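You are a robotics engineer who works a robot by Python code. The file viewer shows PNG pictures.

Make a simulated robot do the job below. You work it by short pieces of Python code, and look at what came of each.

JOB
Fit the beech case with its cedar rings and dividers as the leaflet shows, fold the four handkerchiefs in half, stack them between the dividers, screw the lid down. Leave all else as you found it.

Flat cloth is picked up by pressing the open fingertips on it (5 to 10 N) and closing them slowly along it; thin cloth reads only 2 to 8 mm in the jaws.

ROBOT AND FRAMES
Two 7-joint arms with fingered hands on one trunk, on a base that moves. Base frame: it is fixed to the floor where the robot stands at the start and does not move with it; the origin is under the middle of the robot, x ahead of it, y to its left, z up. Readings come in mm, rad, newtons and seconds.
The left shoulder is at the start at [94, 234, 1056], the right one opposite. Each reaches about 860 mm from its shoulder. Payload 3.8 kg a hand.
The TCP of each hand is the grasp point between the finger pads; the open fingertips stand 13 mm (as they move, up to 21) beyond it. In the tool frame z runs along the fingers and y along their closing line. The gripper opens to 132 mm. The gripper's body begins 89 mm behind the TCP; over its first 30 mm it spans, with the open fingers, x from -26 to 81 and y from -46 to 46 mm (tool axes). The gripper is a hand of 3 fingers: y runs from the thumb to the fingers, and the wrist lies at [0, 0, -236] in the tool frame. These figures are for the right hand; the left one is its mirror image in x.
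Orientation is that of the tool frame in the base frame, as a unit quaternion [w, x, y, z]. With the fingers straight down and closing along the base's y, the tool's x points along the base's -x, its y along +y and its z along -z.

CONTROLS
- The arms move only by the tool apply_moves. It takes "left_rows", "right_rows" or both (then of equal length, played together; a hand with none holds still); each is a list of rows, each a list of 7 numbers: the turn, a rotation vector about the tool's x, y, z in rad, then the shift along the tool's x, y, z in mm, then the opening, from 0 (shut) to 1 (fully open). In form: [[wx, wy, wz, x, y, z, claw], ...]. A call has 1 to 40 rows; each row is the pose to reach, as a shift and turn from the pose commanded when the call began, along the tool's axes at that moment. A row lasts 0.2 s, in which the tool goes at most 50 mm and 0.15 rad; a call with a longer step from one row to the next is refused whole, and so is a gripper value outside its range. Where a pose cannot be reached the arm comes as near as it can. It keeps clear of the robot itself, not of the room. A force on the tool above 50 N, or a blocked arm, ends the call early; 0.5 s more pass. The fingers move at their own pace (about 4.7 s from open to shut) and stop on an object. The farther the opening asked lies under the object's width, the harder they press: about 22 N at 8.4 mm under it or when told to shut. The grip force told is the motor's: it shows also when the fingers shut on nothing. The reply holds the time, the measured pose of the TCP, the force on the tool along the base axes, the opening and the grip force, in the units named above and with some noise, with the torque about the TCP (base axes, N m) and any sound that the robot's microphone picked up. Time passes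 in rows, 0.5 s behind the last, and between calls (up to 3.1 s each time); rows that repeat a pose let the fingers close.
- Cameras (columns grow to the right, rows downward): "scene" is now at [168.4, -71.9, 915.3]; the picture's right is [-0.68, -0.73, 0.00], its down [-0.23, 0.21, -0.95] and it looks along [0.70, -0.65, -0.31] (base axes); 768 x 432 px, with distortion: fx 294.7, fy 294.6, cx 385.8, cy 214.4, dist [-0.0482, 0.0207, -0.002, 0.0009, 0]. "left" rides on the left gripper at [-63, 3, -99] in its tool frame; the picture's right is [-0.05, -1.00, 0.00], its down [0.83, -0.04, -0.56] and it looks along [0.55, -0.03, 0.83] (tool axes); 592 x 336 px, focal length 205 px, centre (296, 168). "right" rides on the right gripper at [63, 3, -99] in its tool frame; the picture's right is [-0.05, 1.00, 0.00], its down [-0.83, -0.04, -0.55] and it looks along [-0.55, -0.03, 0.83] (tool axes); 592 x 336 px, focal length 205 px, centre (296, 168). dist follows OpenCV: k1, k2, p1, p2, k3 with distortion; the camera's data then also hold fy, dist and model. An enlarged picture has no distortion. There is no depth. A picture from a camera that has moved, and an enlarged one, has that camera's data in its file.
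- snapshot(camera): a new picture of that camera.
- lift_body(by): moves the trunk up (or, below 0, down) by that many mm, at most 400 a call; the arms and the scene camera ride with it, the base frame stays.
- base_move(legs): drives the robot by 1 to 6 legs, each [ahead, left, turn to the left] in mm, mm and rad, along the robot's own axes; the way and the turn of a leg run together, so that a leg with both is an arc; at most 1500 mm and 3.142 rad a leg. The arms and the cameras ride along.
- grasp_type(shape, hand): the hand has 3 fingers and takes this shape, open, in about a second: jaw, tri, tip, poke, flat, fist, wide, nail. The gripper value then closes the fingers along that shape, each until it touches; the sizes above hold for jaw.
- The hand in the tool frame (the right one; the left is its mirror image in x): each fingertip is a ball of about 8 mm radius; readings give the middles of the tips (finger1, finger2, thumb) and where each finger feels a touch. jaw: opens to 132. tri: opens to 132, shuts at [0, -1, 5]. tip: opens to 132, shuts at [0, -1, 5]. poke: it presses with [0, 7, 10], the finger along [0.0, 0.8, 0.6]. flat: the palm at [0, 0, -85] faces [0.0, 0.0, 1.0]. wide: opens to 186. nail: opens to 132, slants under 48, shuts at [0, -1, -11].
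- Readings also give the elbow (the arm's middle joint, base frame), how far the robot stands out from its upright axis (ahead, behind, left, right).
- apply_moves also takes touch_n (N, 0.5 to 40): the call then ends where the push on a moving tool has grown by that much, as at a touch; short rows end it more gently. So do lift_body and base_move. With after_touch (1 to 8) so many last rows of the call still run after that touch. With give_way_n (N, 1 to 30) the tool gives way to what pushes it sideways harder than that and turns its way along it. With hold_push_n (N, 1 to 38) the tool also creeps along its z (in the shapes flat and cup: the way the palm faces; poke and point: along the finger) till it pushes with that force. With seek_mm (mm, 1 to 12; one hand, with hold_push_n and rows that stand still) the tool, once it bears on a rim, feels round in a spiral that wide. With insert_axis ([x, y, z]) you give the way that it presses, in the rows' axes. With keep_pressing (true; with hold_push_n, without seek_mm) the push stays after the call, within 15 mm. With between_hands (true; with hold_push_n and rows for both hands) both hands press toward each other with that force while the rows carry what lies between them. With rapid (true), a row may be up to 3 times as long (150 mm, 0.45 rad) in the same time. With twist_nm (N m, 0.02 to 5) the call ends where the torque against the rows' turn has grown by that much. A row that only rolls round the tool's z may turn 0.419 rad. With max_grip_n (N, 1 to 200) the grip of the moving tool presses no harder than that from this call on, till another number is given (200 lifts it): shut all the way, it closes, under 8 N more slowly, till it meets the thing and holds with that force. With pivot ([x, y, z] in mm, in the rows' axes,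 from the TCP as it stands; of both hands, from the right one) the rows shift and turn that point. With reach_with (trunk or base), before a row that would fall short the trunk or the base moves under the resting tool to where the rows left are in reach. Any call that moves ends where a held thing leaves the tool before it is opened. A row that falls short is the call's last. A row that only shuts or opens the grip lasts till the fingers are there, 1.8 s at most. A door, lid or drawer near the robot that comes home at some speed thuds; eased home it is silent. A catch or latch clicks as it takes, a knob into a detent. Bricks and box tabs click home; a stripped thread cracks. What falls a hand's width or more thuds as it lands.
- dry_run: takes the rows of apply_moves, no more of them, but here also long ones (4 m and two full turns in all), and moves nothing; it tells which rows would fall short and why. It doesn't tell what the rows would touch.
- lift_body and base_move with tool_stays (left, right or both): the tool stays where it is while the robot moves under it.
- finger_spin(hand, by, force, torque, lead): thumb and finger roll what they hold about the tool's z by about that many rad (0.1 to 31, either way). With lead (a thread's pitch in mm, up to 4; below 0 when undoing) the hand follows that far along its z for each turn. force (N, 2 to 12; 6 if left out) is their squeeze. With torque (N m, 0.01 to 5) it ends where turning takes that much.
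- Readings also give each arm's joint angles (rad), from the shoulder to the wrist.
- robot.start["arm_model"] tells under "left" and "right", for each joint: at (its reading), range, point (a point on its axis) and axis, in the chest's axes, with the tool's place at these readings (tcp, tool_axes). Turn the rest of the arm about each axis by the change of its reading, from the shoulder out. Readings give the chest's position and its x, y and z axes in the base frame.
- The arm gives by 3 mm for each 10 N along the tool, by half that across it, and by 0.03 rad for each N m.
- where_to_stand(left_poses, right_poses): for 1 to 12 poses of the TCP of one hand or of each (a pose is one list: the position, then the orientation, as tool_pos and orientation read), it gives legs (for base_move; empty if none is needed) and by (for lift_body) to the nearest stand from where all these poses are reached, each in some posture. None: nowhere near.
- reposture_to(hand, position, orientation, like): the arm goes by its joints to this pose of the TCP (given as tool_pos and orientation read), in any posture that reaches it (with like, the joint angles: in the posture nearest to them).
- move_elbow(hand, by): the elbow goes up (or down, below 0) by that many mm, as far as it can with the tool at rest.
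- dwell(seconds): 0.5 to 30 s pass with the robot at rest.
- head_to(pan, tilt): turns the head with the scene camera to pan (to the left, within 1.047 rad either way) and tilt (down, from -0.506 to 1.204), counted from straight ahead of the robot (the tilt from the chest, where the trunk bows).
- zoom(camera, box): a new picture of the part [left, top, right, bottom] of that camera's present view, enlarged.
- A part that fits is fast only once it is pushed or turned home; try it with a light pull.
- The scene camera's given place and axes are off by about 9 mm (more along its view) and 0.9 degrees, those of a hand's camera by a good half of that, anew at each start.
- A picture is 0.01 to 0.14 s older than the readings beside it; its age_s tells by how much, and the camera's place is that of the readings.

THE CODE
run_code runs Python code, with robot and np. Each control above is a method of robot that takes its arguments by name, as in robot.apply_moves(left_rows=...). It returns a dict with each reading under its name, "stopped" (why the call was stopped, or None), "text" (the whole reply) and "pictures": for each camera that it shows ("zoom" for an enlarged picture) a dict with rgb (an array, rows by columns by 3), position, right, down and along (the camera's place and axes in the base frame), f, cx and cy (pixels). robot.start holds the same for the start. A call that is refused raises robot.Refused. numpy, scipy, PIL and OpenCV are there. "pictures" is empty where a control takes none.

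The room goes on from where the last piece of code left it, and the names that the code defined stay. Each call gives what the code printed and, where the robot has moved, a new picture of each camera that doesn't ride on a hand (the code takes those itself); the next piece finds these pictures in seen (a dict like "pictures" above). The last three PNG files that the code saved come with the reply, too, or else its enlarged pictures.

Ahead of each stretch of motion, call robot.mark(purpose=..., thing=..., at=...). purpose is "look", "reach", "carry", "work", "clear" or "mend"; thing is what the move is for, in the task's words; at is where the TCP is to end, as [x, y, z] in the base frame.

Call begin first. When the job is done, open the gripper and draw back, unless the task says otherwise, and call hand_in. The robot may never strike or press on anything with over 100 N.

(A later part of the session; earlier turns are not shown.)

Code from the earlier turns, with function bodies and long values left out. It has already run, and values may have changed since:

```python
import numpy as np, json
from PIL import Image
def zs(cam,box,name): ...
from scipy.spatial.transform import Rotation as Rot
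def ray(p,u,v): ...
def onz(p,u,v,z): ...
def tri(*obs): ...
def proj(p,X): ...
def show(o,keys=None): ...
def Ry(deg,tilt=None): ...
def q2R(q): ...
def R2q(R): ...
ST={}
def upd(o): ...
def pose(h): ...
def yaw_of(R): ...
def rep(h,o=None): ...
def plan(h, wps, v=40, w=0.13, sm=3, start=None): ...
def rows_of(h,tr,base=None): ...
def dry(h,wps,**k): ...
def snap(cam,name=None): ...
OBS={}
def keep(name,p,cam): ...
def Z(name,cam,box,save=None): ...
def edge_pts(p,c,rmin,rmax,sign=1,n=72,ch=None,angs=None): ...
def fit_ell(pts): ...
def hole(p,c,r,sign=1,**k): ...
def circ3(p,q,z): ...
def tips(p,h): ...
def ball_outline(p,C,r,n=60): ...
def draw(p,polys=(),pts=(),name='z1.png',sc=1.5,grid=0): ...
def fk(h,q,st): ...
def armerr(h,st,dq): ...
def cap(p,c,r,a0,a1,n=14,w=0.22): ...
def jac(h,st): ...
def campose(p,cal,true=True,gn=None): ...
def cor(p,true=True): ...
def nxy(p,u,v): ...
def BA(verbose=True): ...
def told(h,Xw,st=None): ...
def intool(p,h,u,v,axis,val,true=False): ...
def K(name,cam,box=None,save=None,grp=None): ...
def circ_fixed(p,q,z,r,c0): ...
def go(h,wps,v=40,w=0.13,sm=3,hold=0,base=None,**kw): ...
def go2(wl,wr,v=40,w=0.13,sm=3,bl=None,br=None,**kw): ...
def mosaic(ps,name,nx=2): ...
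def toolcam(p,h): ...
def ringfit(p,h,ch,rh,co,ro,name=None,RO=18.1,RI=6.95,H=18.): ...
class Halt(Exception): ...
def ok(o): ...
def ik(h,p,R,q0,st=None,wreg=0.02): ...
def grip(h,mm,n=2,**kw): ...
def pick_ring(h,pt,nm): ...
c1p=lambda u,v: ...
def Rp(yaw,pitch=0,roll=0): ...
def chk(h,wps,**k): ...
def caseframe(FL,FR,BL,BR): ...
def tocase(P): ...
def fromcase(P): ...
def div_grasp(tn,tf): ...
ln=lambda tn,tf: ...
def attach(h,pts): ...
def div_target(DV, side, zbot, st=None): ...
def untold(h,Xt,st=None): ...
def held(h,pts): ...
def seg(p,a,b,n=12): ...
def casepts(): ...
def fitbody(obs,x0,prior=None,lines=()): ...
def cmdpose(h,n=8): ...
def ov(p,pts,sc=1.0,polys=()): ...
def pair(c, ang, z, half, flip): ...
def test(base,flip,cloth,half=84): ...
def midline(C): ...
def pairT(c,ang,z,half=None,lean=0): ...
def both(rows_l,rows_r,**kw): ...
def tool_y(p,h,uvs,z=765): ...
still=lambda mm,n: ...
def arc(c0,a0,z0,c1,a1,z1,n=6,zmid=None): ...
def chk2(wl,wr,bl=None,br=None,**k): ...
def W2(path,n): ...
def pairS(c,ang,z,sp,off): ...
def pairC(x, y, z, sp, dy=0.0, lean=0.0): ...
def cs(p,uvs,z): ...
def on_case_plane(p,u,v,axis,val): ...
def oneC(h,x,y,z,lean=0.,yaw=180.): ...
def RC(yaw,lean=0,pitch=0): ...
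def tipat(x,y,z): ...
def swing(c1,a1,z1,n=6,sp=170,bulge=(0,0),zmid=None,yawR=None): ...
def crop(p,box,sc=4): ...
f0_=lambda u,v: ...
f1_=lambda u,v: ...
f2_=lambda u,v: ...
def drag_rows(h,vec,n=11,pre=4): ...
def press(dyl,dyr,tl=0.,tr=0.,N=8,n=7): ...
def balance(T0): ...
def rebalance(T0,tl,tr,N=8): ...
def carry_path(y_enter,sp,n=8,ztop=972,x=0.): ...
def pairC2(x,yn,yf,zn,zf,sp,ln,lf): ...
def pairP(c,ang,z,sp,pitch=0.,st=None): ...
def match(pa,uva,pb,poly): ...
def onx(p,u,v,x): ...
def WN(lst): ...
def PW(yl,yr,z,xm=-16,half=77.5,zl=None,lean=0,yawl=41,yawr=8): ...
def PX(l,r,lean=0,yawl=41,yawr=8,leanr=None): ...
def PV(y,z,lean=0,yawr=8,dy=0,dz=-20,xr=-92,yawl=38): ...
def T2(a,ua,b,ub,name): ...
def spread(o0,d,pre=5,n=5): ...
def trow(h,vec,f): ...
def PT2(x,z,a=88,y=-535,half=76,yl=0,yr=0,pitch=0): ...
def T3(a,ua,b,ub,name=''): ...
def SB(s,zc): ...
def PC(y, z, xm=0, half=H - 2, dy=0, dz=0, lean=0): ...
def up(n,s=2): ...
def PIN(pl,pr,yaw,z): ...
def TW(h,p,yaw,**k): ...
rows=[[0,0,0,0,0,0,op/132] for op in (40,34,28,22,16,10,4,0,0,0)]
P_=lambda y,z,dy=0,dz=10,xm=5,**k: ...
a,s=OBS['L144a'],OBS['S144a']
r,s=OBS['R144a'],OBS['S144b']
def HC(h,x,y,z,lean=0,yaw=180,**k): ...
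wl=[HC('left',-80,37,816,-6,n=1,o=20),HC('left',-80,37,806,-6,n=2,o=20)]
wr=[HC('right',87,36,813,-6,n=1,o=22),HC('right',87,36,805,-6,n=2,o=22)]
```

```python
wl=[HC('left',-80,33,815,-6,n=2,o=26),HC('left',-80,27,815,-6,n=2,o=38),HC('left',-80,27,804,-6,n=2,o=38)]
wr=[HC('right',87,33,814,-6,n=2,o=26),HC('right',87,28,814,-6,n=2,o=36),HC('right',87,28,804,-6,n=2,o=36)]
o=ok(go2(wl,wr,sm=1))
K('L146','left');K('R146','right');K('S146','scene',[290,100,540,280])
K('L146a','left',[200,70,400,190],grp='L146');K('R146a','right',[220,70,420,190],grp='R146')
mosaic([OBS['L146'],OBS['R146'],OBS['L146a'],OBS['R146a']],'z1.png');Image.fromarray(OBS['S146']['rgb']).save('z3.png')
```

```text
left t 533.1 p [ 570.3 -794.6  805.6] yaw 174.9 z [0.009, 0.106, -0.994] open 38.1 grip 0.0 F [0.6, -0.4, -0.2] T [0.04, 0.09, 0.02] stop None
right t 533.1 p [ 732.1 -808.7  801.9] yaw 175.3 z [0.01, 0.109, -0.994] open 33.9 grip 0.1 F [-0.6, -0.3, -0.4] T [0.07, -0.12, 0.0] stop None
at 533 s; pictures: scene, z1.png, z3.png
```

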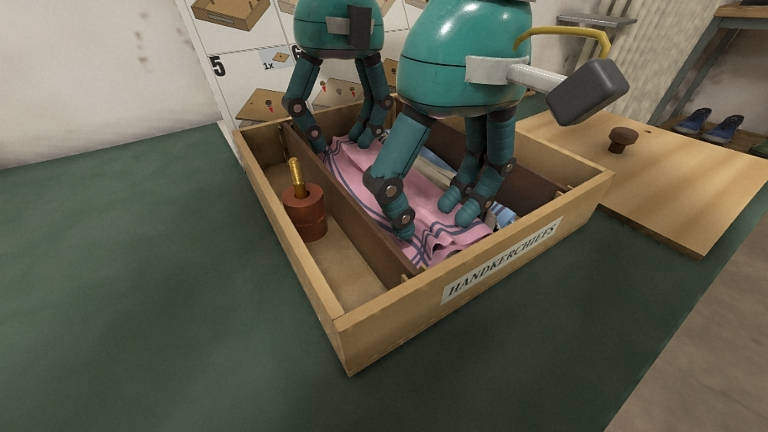

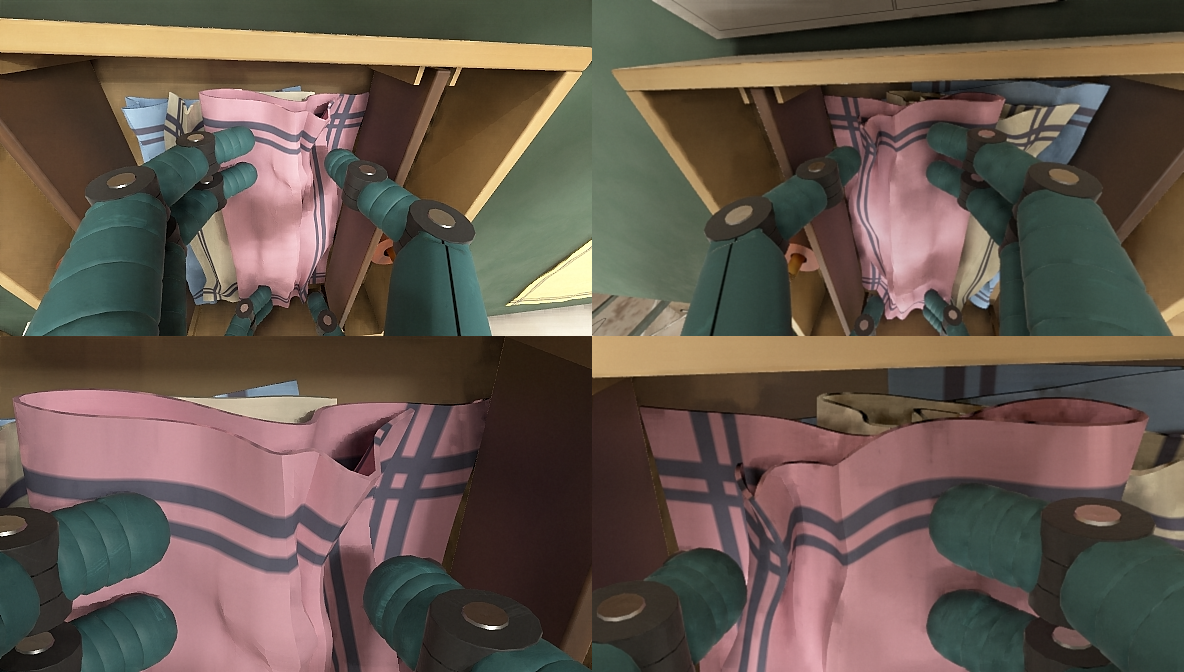

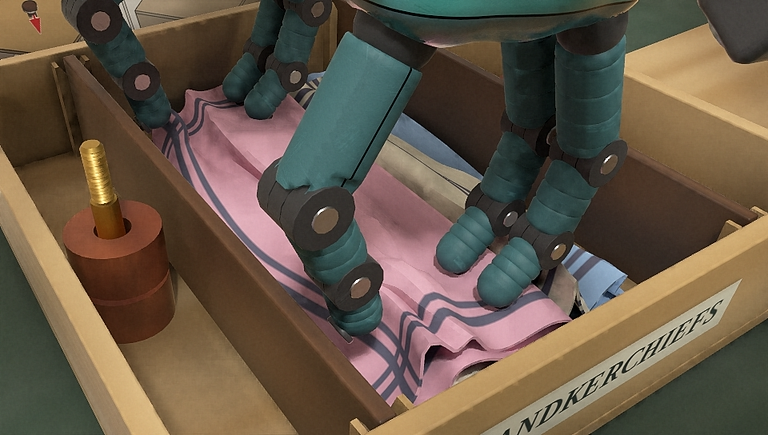

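```python
ops=[32,26,20,14,8,2,0,0,0]
wl=[HC('left',-80,27+11*min(1,(38-op)/36),803.5,-6,n=1,o=op) for op in ops]
wr=[HC('right',87,28+11*min(1,(38-op)/36),803.5,-6,n=1,o=min(op,30)) for op in ops]
o=go2(wl,wr,sm=0);print(ST['left_fingertips'],ST['right_fingertips'])
K('L147','left');K('R147','right');K('S147','scene',[290,100,540,280])
K('L147a','left',[200,70,400,190],grp='L147');K('R147a','right',[220,70,420,190],grp='R147')
mosaic([OBS['L147'],OBS['R147'],OBS['L147a'],OBS['R147a']],'z1.png');Image.fromarray(OBS['S147']['rgb']).save('z3.png')
```

```text
left t 535.3 p [ 571.3 -783.4  804.6] yaw 175.4 z [0.008, 0.106, -0.994] open 0.0 grip 18.9 F [0.5, -0.5, -0.4] T [0.05, 0.08, 0.03] stop None
right t 535.3 p [ 732.4 -797.8  801.6] yaw 175.3 z [0.01, 0.109, -0.994] open 0.0 grip 21.3 F [-0.2, -0.4, -0.4] T [0.09, -0.05, 0.0] stop None
    {'left_mean force': [0.45, -0.55, -0.38], 'right_mean force': [-0.32, -0.4, -0.29]}
[[-12.1, 5.0, 5.9], [11.8, 5.3, 6.6], [-0.7, -7.6, 6.2]] [[11.5, 2.3, 4.9], [-12.3, 1.4, 5.6], [-0.7, -4.1, 2.9]]
at 535 s; pictures: scene, z1.png, z3.png
```

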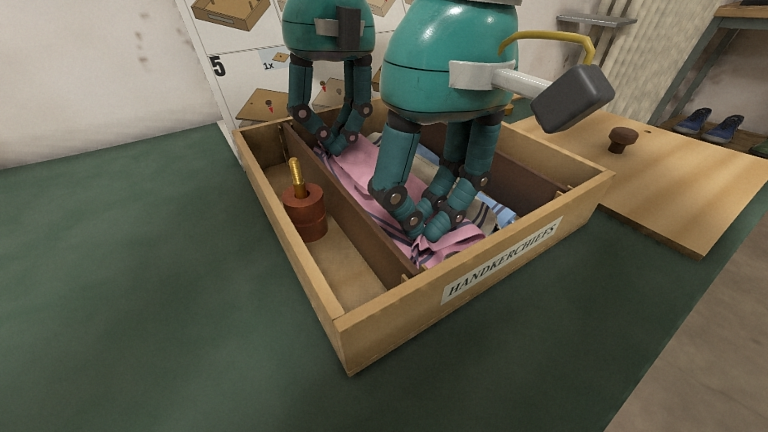

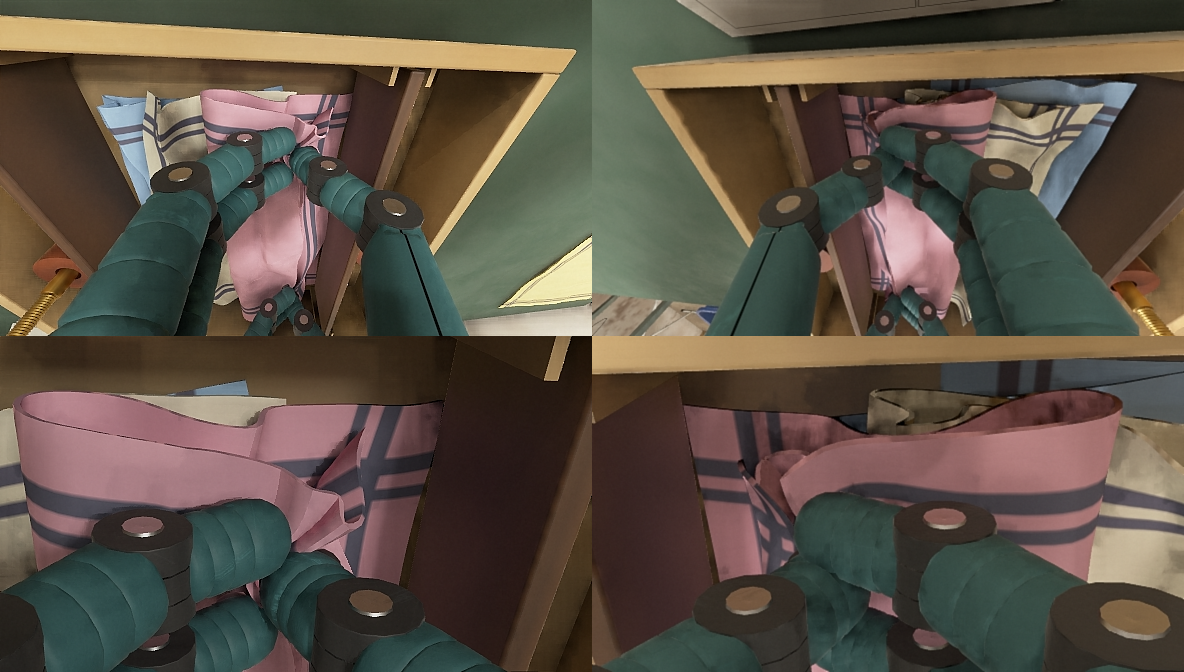

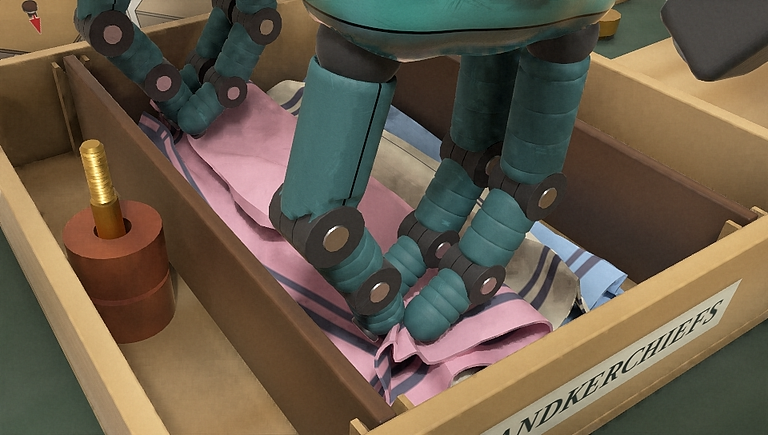

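```python
K('S147a','scene',[390,200,490,275],save='z2.png',grp='S147');K('S147b','scene',[305,120,395,185],save='z3.png',grp='S147')
K('L147b','left',[230,190,360,336],grp='L147');K('R147b','right',[240,190,370,336],grp='R147');K('L147c','left',[260,85,360,165],grp='L147');K('R147c','right',[240,85,340,165],grp='R147')
mosaic([OBS['L147c'],OBS['R147c'],OBS['L147b'],OBS['R147b']],'z1.png')
```

```text
at 535 s; pictures: z2.png, z3.png, z1.png
```

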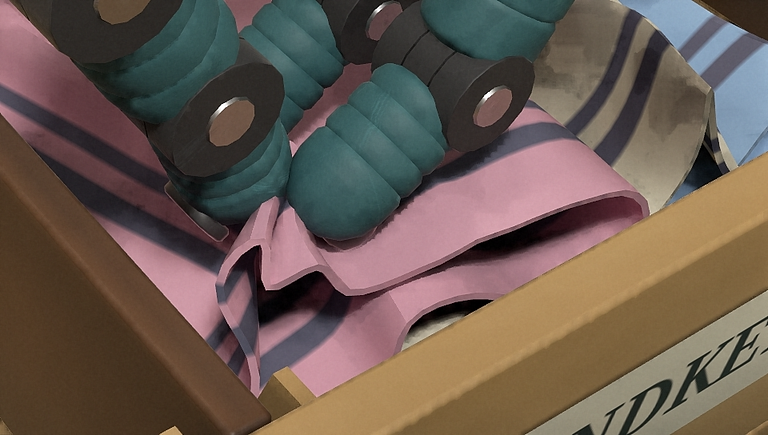

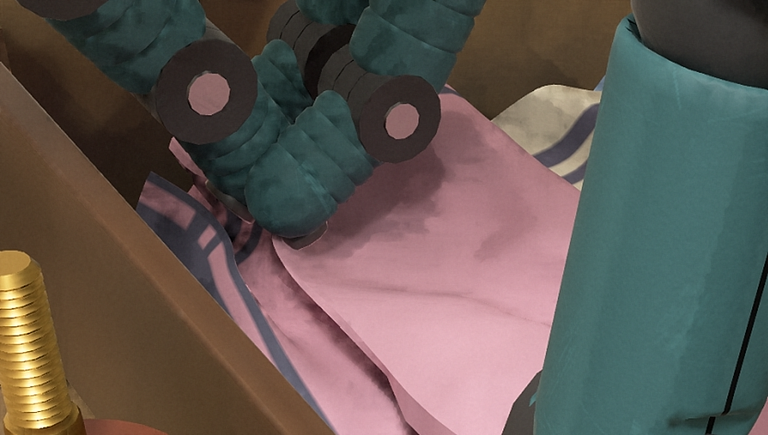

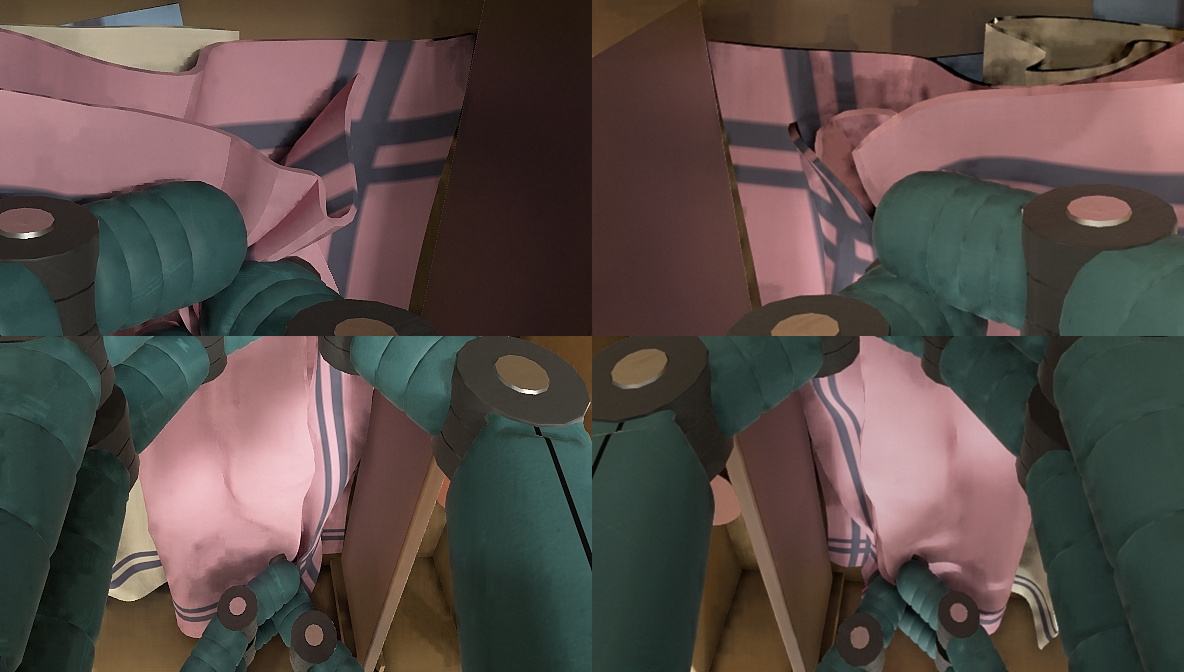

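```python
ops=[6,12,18,24,26]
wl=[HC('left',-80,38-5*op/26,801,-8,n=1,o=op) for op in ops]
wr=[HC('right',87,39-6*op/26,801,-8,n=1,o=op) for op in ops]
o=go2(wl,wr,sm=0)
K('L148','left');K('R148','right');K('S148','scene',[290,100,540,280])
robot.mark(purpose='clear',thing='pink handkerchief',at=[float(v) for v in fromcase([-80,25,880])])
wl=[HC('left',-80,32,825,-6,n=3,o=26),HC('left',-82,25,880,0,n=3,o=34)]
wr=[HC('right',87,32,825,-6,n=3,o=26),HC('right',87,25,880,0,n=3,o=34)]
o=go2(wl,wr,sm=2)
K('L149','left');K('R149','right');K('S149','scene',[290,100,540,280])
K('L149a','left',[200,60,380,170],grp='L149');K('R149a','right',[230,55,410,165],grp='R149')
mosaic([OBS['L149'],OBS['R149'],OBS['L149a'],OBS['R149a']],'z1.png');mosaic([OBS['S148'],OBS['S149']],'z2.png')
```

```text
left t 536.8 p [ 570.1 -787.6  802.4] yaw 175.4 z [0.01, 0.137, -0.99] open 27.3 grip 0.1 F [0.5, -0.5, -0.4] T [0.06, 0.09, 0.02] stop None
right t 536.8 p [ 732.  -803.5  799.2] yaw 175.3 z [0.013, 0.127, -0.992] open 24.8 grip 0.1 F [-0.5, -0.2, -0.4] T [0.07, -0.1, -0.02] stop None
left t 538.9 p [ 568.1 -796.8  881.6] yaw 175.0 z [0.002, 0.002, -1.0] open 35.0 grip 0.0 F [0.6, -0.3, -0.5] T [0.02, 0.1, 0.01] stop None
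right t 538.9 p [ 731.4 -812.4  878.5] yaw 175.3 z [-0.004, 0.006, -1.0] open 33.6 grip 0.0 F [-0.6, -0.3, -0.5] T [0.07, -0.13, 0.0] stop None
at 539 s; pictures: scene, z1.png, z2.png
```

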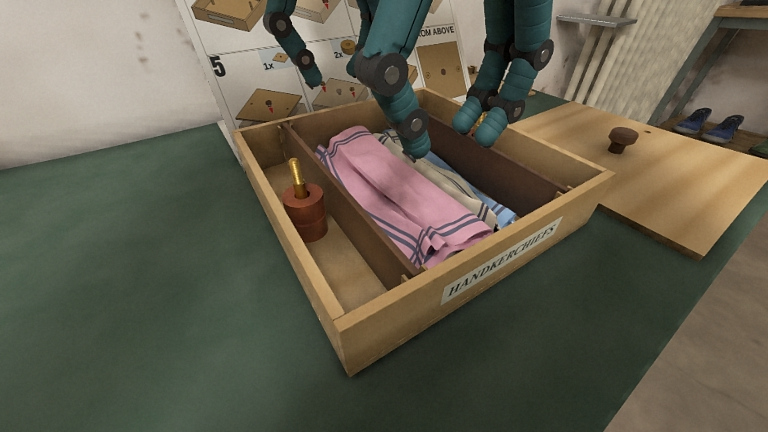

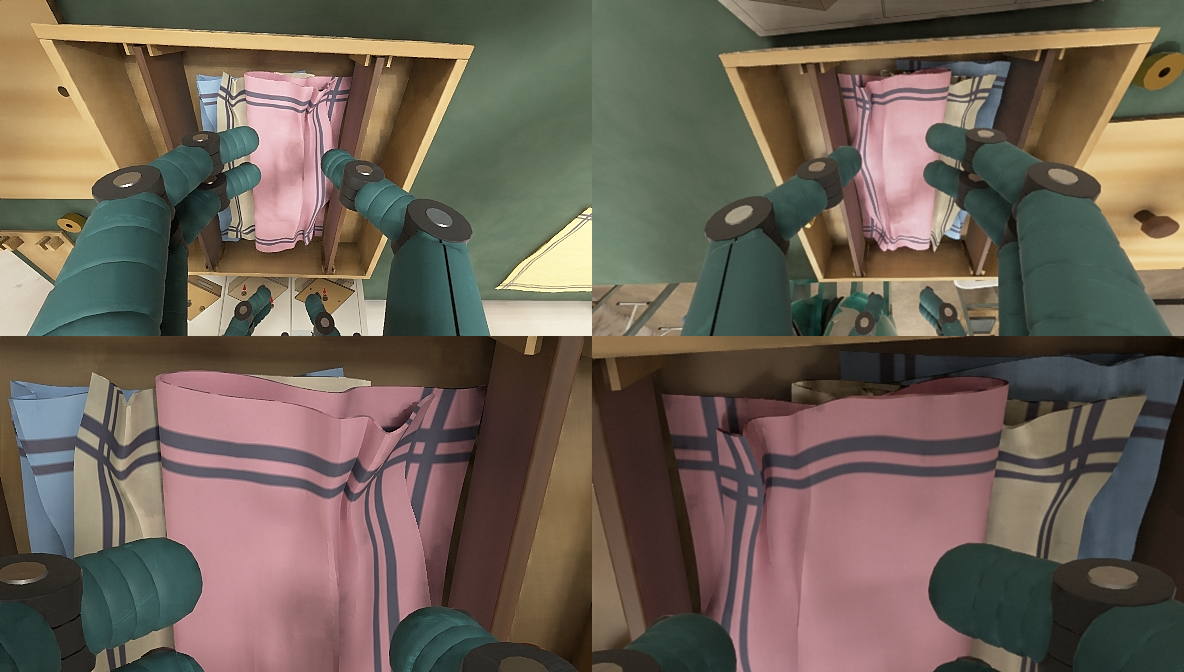

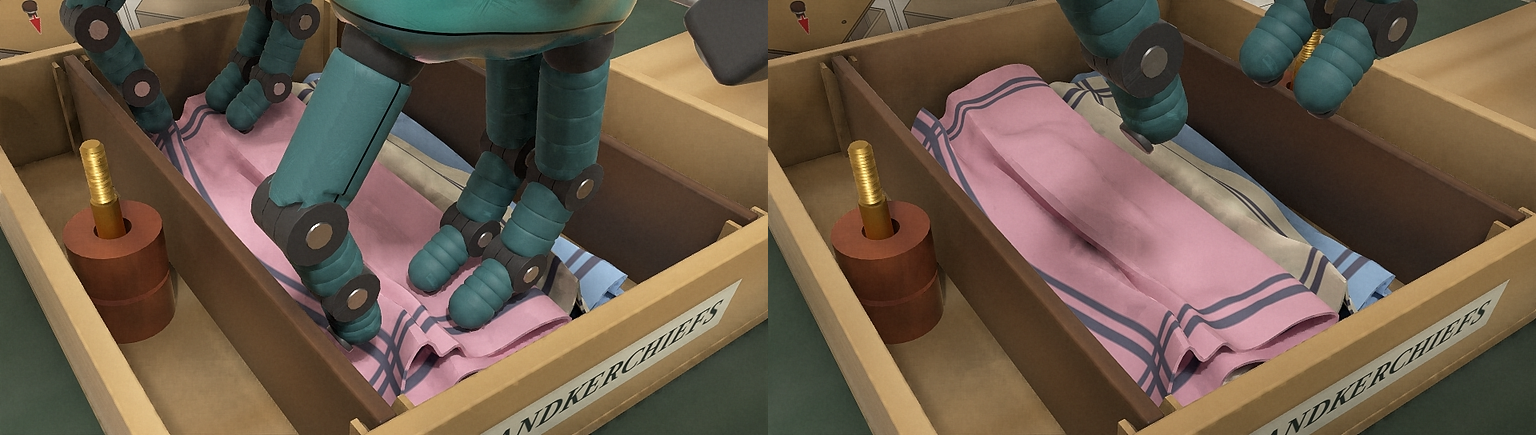

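```python
K('S149a','scene',[390,200,520,280],save='z2.png',grp='S149');K('S149b','scene',[305,110,415,185],save='z3.png',grp='S149')
K('L149b','left',[210,200,340,270],grp='L149');K('R149b','right',[255,200,385,270],grp='R149')
mosaic([OBS['L149b'],OBS['R149b']],'z1.png')
```

```text
at 539 s; pictures: z2.png, z3.png, z1.png
```

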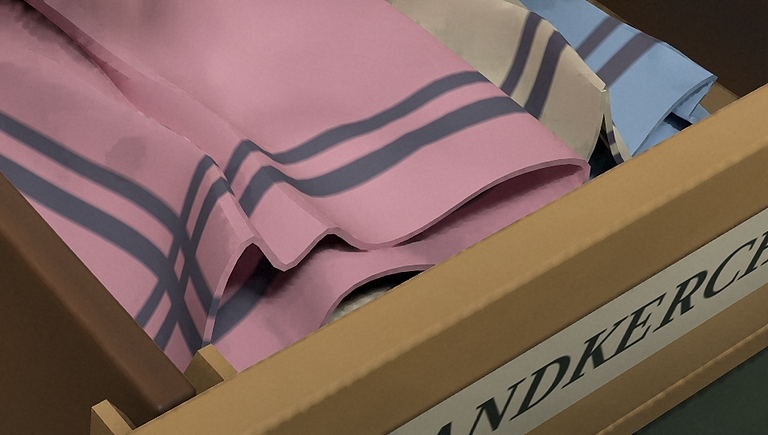

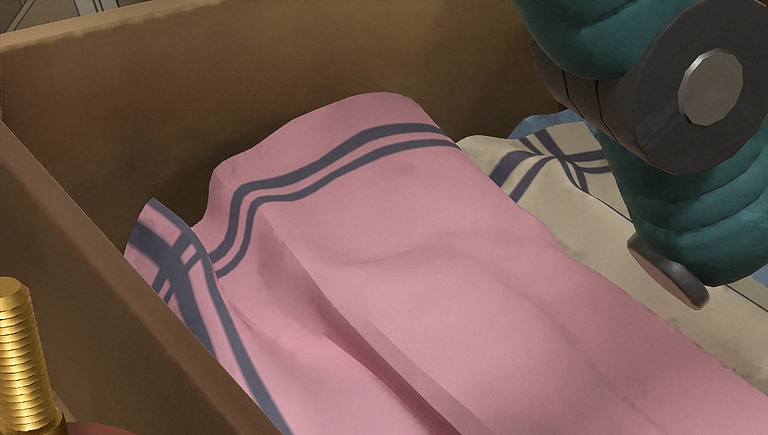

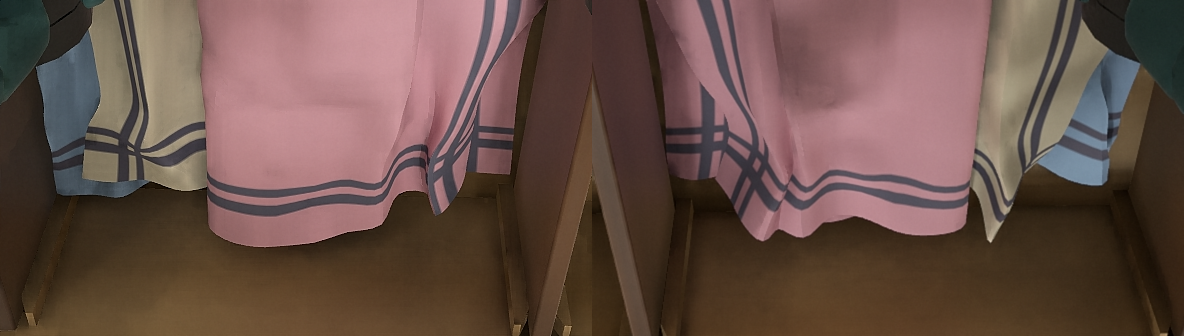

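```python
T2(OBS['L149a'],(434,392-336),OBS['R149b'],(717-592,177),'C');print('B',tocase(onz(cor(OBS['L149a']),486,387-336,776)))
T2(OBS['L149a'],(396,430-336),OBS['S149a'],(252,240),'near ridge');T2(OBS['L149a'],(157,378-336),OBS['S149a'],(590,168),'near crease')
T2(OBS['L149b'],(436,215),OBS['S149b'],(152,198),'far ridge');T2(OBS['R149a'],(718-592,430-336),OBS['L149b'],(473,176),'D');print('A',tocase(onz(cor(OBS['R149a']),663-592,394-336,772)))
T2(OBS['L149b'],(250,246),OBS['S149b'],(375,93),'far top');T2(OBS['R149a'],(1008-592,382-336),OBS['L149b'],(208,225),'far crease')
T2(OBS['R149b'],(991-592,242),OBS['S149a'],(605,90),'white near ridge')
```

```text
C [-109.1   60.   775.7] [2.4, 2.4]
B [-111.1   77.4  776. ]
near ridge [-105.3   47.8  805.7] [0.8, 0.8]
near crease [-113.   -15.7  792.6] [0.8, 0.8]
far ridge [105.2  49.7 796. ] [0.1, 0.1]
D [106.6  58.3 779.6] [4.3, 4.3]
A [116.2  70.2 772. ]
far top [109.1  -6.4 804.8] [0.6, 0.6]
far crease [117.5 -23.6 793.3] [2.4, 2.4]
white near ridge [-107.3  -25.8  800.9] [1.8, 1.8]
at 539 s; pictures: none, as the robot has not moved
```

```python
robot.mark(purpose='reach',thing='yellow handkerchief',at=[752,-186,880])
lst=[(PT2(650,905,a=170,y=-790,half=85),2),(PT2(690,915,a=128,y=-640,half=86),7),(PT2(745,880,a=86,y=-468,half=86),7)]
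wl,wr=WN(lst)
for w in wl+wr: w['o']=41
chk2(wl,wr);o=ok(go2(wl,wr,sm=3))
o=upd(robot.head_to(pan=0.25,tilt=0.45))
o=ok(upd(robot.base_move(legs=[[0,197,0]])));print(ST['robot x, y, heading']);rep('left');rep('right')
K('L150','left');K('R150','right');K('S150','scene')
draw(OBS['L150'],name='z1.png',sc=2,grid=50);draw(OBS['R150'],name='z2.png',sc=2,grid=50)
```

```text
left t 543.1 p [ 751.5 -379.   880.9] yaw 86.1 z [-0.004, -0.004, -1.0] open 41.6 grip 0.0 F [0.4, -0.5, -0.5] T [0.06, 0.06, 0.01] stop None
right t 543.1 p [ 738.7 -554.6  877.3] yaw 85.9 z [0.005, -0.006, -1.0] open 40.2 grip 0.1 F [-0.5, -0.2, -0.3] T [0.05, -0.09, 0.0] stop None
[262.1, -403.1, 0.001]
left t 546.9 p [ 752.1 -186.   880.4] yaw 86.0 z [-0.004, -0.004, -1.0] open 41.6 grip 0.0 F [0.4, -0.3, -0.6] T [0.01, 0.07, 0.01] stop None
right t 546.9 p [ 738.3 -361.   877.4] yaw 85.9 z [0.005, -0.006, -1.0] open 40.2 grip 0.2 F [-0.6, -0.1, -0.4] T [0.03, -0.11, 0.0] stop None
at 547 s; pictures: scene, z1.png, z2.png
```

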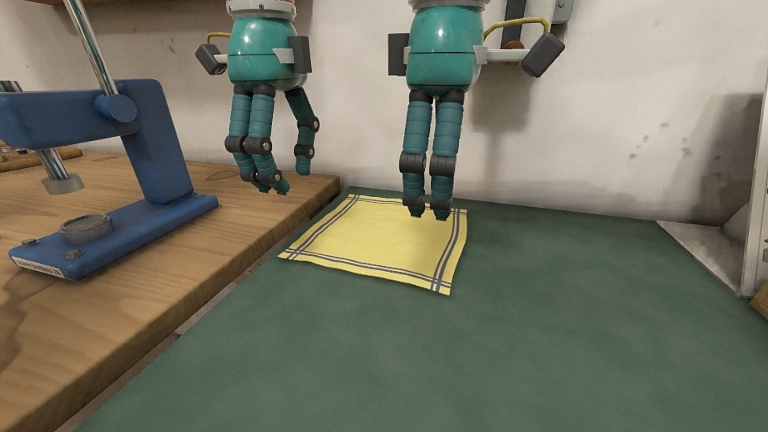

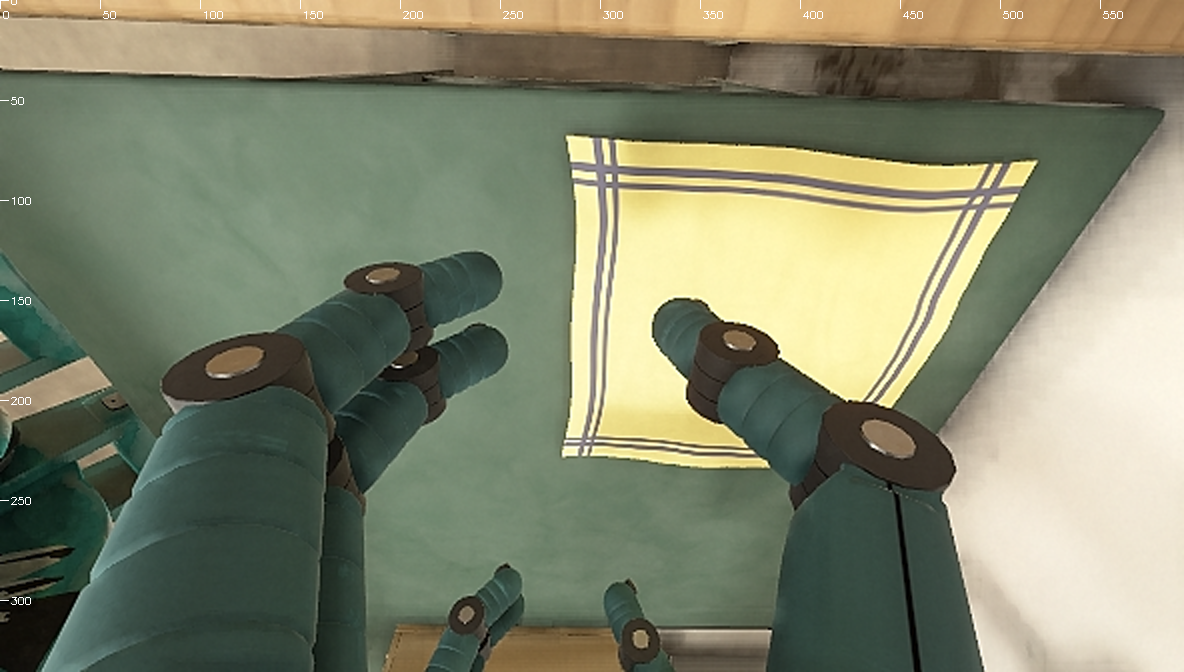

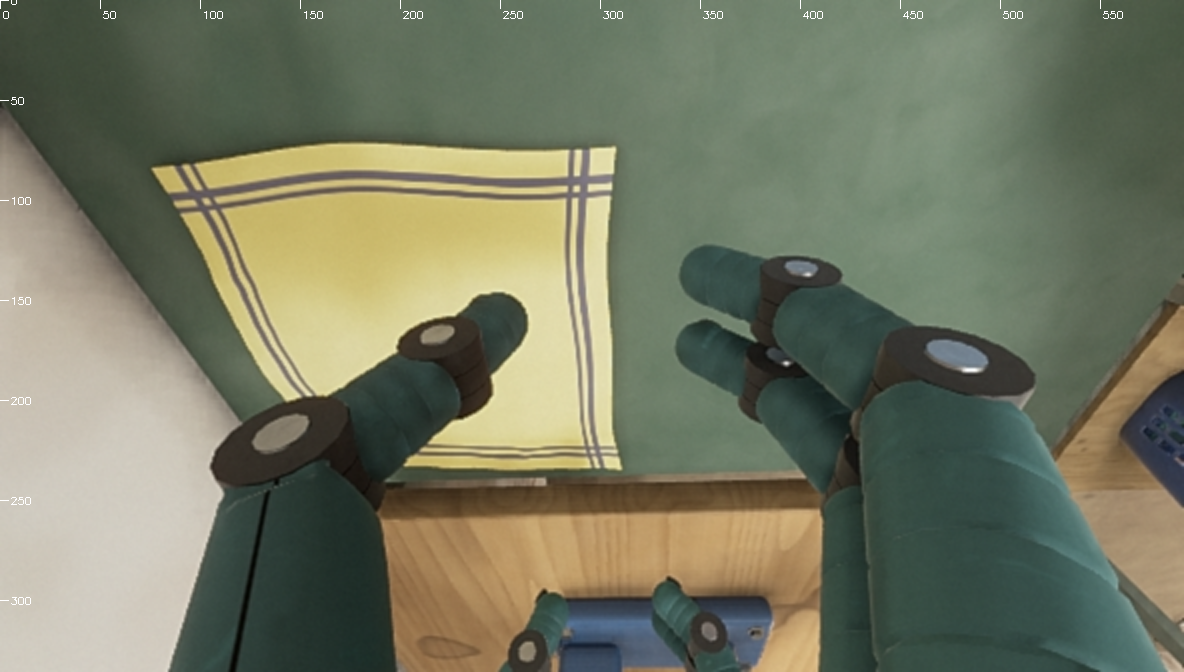

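```python
L,R,S=OBS['L150'],OBS['R150'],OBS['S150']
yNL=T3(L,(283,67.5),R,(311,235),'y near left');yNR=T3(L,(281,228.5),R,(308,73),'y near right')
for uv in [(286,95),(287,110),(287,130),(286,160)]: print('hem L',onz(cor(L),*uv,762))
for uv in [(306,100),(305,115),(304,135),(305,165)]: print('hem R',onz(cor(R),*uv,762))
for uv in [(320,70),(360,71)]: print('side L',onz(cor(L),*uv,762))
for uv in [(270,75),(230,74)]: print('side R',onz(cor(R),*uv,762))
T3(OBS['R131'],(70,226),S,(512,50),'crank tip')
K('S150a','scene',[380,0,600,110],save='z1.png',grp='S150')
```

```text
y near left [ 744.7 -157.1  763.2] [0.6, 0.6]
y near right [ 727.7 -387.2  761.1] [0.5, 0.5]
hem L [ 745.6 -182.5  762. ]
hem L [ 745.9 -197.9  762. ]
hem L [ 744.8 -220.5  762. ]
hem L [ 741.7 -259.8  762. ]
hem R [ 732.5 -362.7  762. ]
hem R [ 735.1 -347.4  762. ]
hem R [ 738.6 -324.9  762. ]
hem R [ 741.5 -285.5  762. ]
side L [ 779.  -160.2  762. ]
side L [ 817. -162.  762.]
side R [ 764.2 -390.1  762. ]
side R [ 801.9 -395.6  762. ]
crank tip [ 828.1 -422.2 1004.4] [4.2, 4.2]
at 547 s; pictures: z1.png
```

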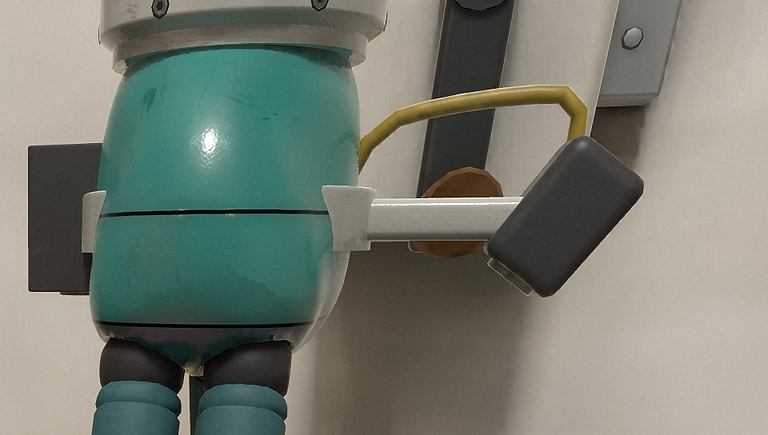

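```python
def PIN(pl,pr,yaw,z,tl=-0.015,tr=-0.015):
    Rl=Ry(yaw)@Rot.from_rotvec([tl,0,0]).as_matrix();Rr=Ry(yaw)@Rot.from_rotvec([tr,0,0]).as_matrix()
    return (dict(p=told('left',np.array([*pl,z],float)),R=Rl),dict(p=told('right',np.array([*pr,z],float)),R=Rr))
pl,pr=(783.6,-187),(771.3,-361)
robot.mark(purpose='reach',thing='yellow handkerchief',at=[783.6,-187,776])
wl,wr=WN([(PIN(pl,pr,86,800),4),(PIN(pl,pr,86,777),3)])
chk2(wl,wr);o=ok(go2(wl,wr,sm=2))
T0={h:(np.array(ST[h+'_wrist_force']),np.array(ST[h+'_wrist_torque'])) for h in('left','right')}
robot.mark(purpose='work',thing='yellow handkerchief',at=[783.6,-187,773])
o=ok(both(still(41,4),still(41,4),hold_push_n=6));balance(T0)
print(ST['left_fingertips'],ST['right_fingertips'])
K('L151','left');K('R151','right');K('S151','scene',[250,0,560,310])
mosaic([OBS['L151'],OBS['R151']],'z1.png');Image.fromarray(OBS['S151']['rgb']).save('z3.png')
```

```text
left t 549.1 p [ 783.9 -185.   777.2] yaw 86.1 z [-0.009, -0.003, -1.0] open 41.6 grip 0.1 F [0.5, -0.4, -0.3] T [0.03, 0.09, 0.01] stop None
right t 549.1 p [ 770.4 -364.   774.9] yaw 86.0 z [-0.01, -0.001, -1.0] open 40.2 grip 0.1 F [-0.3, -0.1, -0.5] T [0.02, -0.07, 0.0] stop None
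left t 550.6 p [ 783.5 -184.8  772.6] yaw 86.1 z [-0.016, -0.001, -1.0] open 41.3 grip 0.1 F [-0.5, 0.3, 8.1] T [0.07, 0.33, -0.01] stop None
right t 550.6 p [ 770.  -364.1  770.3] yaw 86.1 z [-0.011, 0.0, -1.0] open 40.9 grip 0.0 F [-0.5, -1.4, 7.0] T [0.03, -0.03, 0.02] stop None
    {'left_mean force': [0.37, 0.25, 4.48], 'right_mean force': [-0.55, -1.08, 4.34]}
left F [-0.6  1.2 -8.4] T [-0.24, -0.02, 0.02] centre of pressure y 27.1 mm
right F [ 1.3  0.2 -7.5] T [-0.04, -0.01, -0.02] centre of pressure y 5.1 mm
[[-12.6, 27.8, 5.3], [12.7, 28.5, 5.3], [-0.2, -30.3, 3.4]] [[12.3, 27.3, 5.5], [-12.2, 27.7, 5.1], [0.4, -30.4, 3.8]]
at 551 s; pictures: scene, z1.png, z3.png
```

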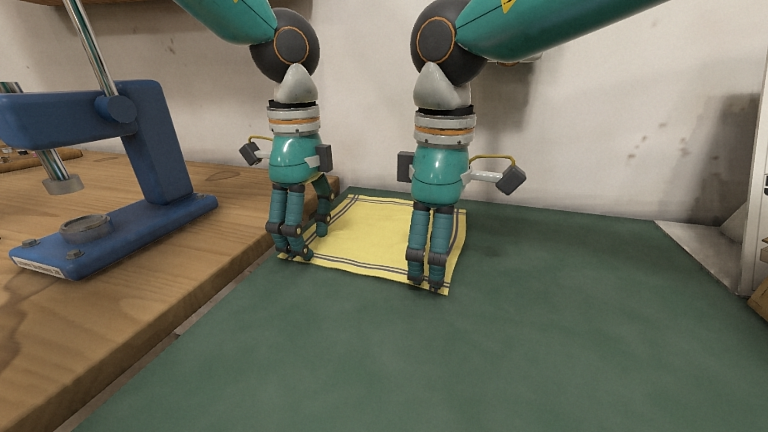

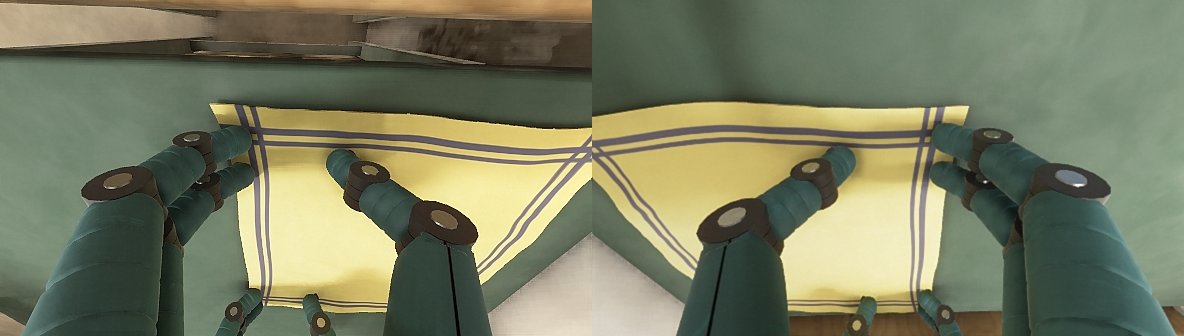

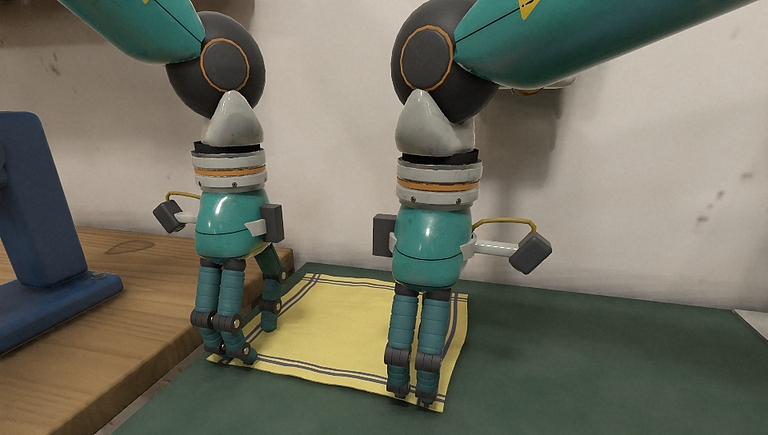

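```python
rl=[[-0.016,0,0,0,0,0,41/132]]*3;rr=[[-0.003,0,0,0,0,0,41/132]]*3
o=ok(both(rl,rr,hold_push_n=6));balance(T0);print(ST['left_fingertips'],ST['right_fingertips'])
```

```text
left t 551.4 p [ 784.3 -184.9  772.5] yaw 86.1 z [-0.03, 0.005, -1.0] open 41.3 grip 0.2 F [-0.2, 0.2, 7.2] T [0.07, 0.15, 0.02] stop None
right t 551.4 p [ 770.1 -364.1  770.7] yaw 86.1 z [-0.013, -0.001, -1.0] open 40.2 grip 0.1 F [0.0, -1.2, 4.2] T [0.04, 0.0, 0.02] stop None
    {'left_mean force': [0.01, -0.46, 5.35], 'left_touch': [None, None, [-1.8, -33.5, 13.9]], 'right_mean force': [-0.31, -1.03, 6.09]}
left F [-0.6  1.  -7.5] T [-0.06, -0.04, -0.01] centre of pressure y 6.7 mm
right F [ 1.1 -0.3 -4.7] T [-0.07, -0.01, -0.02] centre of pressure y 16.0 mm
[[-11.6, 29.2, 6.4], [12.3, 29.1, 5.1], [-0.2, -30.3, 3.4]] [[12.3, 27.3, 5.5], [-12.2, 27.7, 5.1], [0.4, -30.4, 3.8]]
at 551 s; pictures: scene
```

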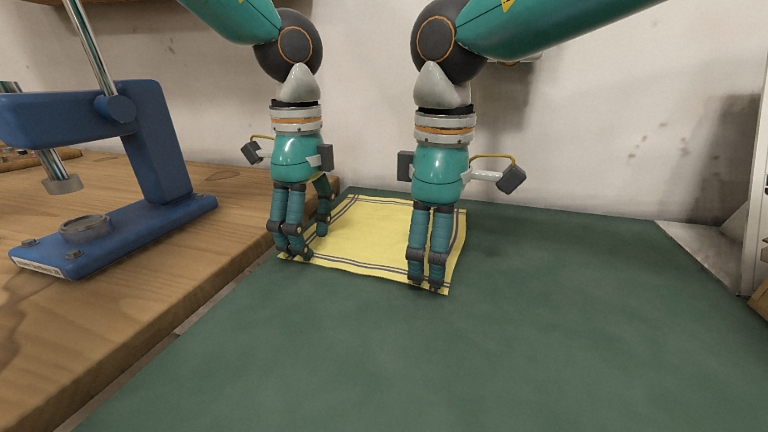

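```python
ops=[37,33,29,25,21]
rl=[[0,0,0,0,-(41-op)*0.42,0,op/132] for op in ops];rr=[[-0.004,0,0,0,-(41-op)*0.3,0,op/132] for op in ops]
o=both(rl,rr,hold_push_n=6.5);balance(T0);print(ST['left_fingertips'],ST['right_fingertips'])
K('L152','left');K('R152','right');K('L152a','left',[190,80,400,210],grp='L152');K('R152a','right',[210,80,420,210],grp='R152')
mosaic([OBS['L152'],OBS['R152'],OBS['L152a'],OBS['R152a']],'z1.png')
```

```text
left t 552.9 p [ 790.8 -185.3  769.1] yaw 86.0 z [-0.027, 0.005, -1.0] open 15.4 grip 1.9 F [-1.8, 1.7, 12.1] T [0.09, 0.13, 0.0] stop None
right t 552.9 p [ 774.6 -363.7  767.5] yaw 86.0 z [-0.021, 0.002, -1.0] open 13.6 grip 2.0 F [-2.1, -1.2, 12.2] T [0.07, -0.02, 0.0] stop None
    {'right_touch': [None, None, [0.5, -10.2, 12.1]]}
left F [ -2.    2.8 -12.3] T [-0.04, -0.06, 0.01] centre of pressure y 0.6 mm
right F [  1.2   2.  -12.7] T [-0.05, -0.05, -0.0] centre of pressure y 2.2 mm
[[-11.6, 10.0, 2.0], [11.7, 9.3, 2.1], [0.7, -7.8, 0.5]] [[11.8, 9.2, 2.8], [-11.9, 9.1, 3.0], [-0.4, -10.2, 1.3]]
at 553 s; pictures: scene, z1.png
```

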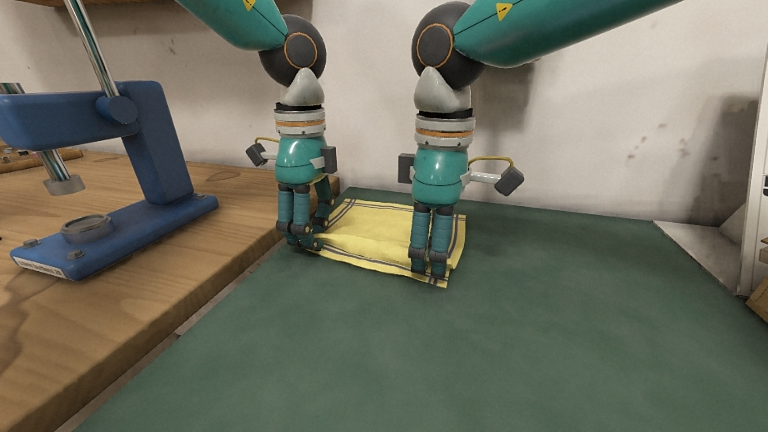

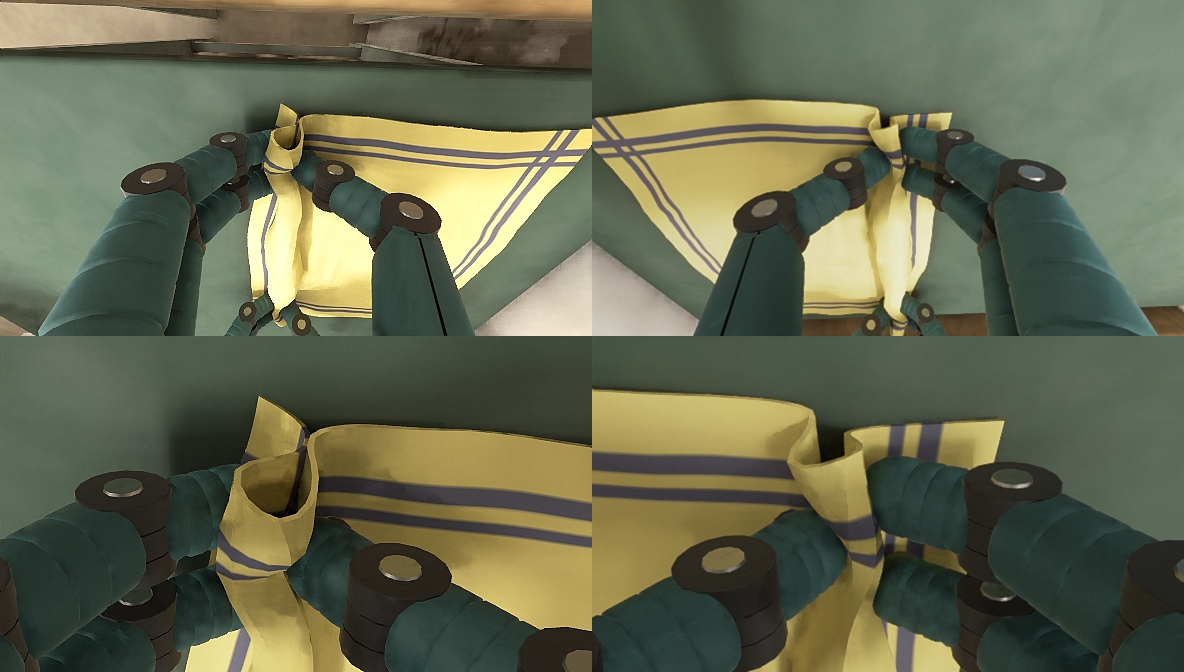

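```python
ops=[10,6,2,0,0,0]
rows=[[0,0,0,0,0,0,op/132] for op in ops]
o=both(rows,rows,hold_push_n=6);print(ST['left_fingertips'],ST['right_fingertips'])
K('L153','left');K('R153','right');K('L153a','left',[220,85,380,200],grp='L153');K('R153a','right',[230,85,390,200],grp='R153')
mosaic([OBS['L153'],OBS['R153'],OBS['L153a'],OBS['R153a']],'z1.png')
pl=untold('left',pose('left')[0]);pr=untold('right',pose('right')[0]);print(pl,pr,np.linalg.norm(pl-pr))
```

```text
left t 555.0 p [ 791.  -185.7  769.9] yaw 86.0 z [-0.03, 0.005, -1.0] open 7.7 grip 21.6 F [-1.5, 0.7, 5.6] T [0.07, 0.15, 0.01] stop None
right t 555.0 p [ 774.3 -363.4  767.9] yaw 86.1 z [-0.023, 0.001, -1.0] open 7.0 grip 22.3 F [-4.5, -1.3, 8.9] T [0.0, 0.0, 0.0] stop None
    {'left_mean force': [-2.22, 0.4, 5.96], 'right_mean force': [-3.54, -0.6, 6.5]}
[[-11.9, 7.0, 3.4], [12.0, 7.4, 2.8], [-0.5, -6.4, 0.5]] [[11.9, 5.7, 3.3], [-11.9, 7.6, 3.1], [0.3, -5.8, 1.4]]
[ 790.7 -189.8  770.1] [ 775.3 -362.   770.1] 172.87313768355156
at 555 s; pictures: scene, z1.png
```

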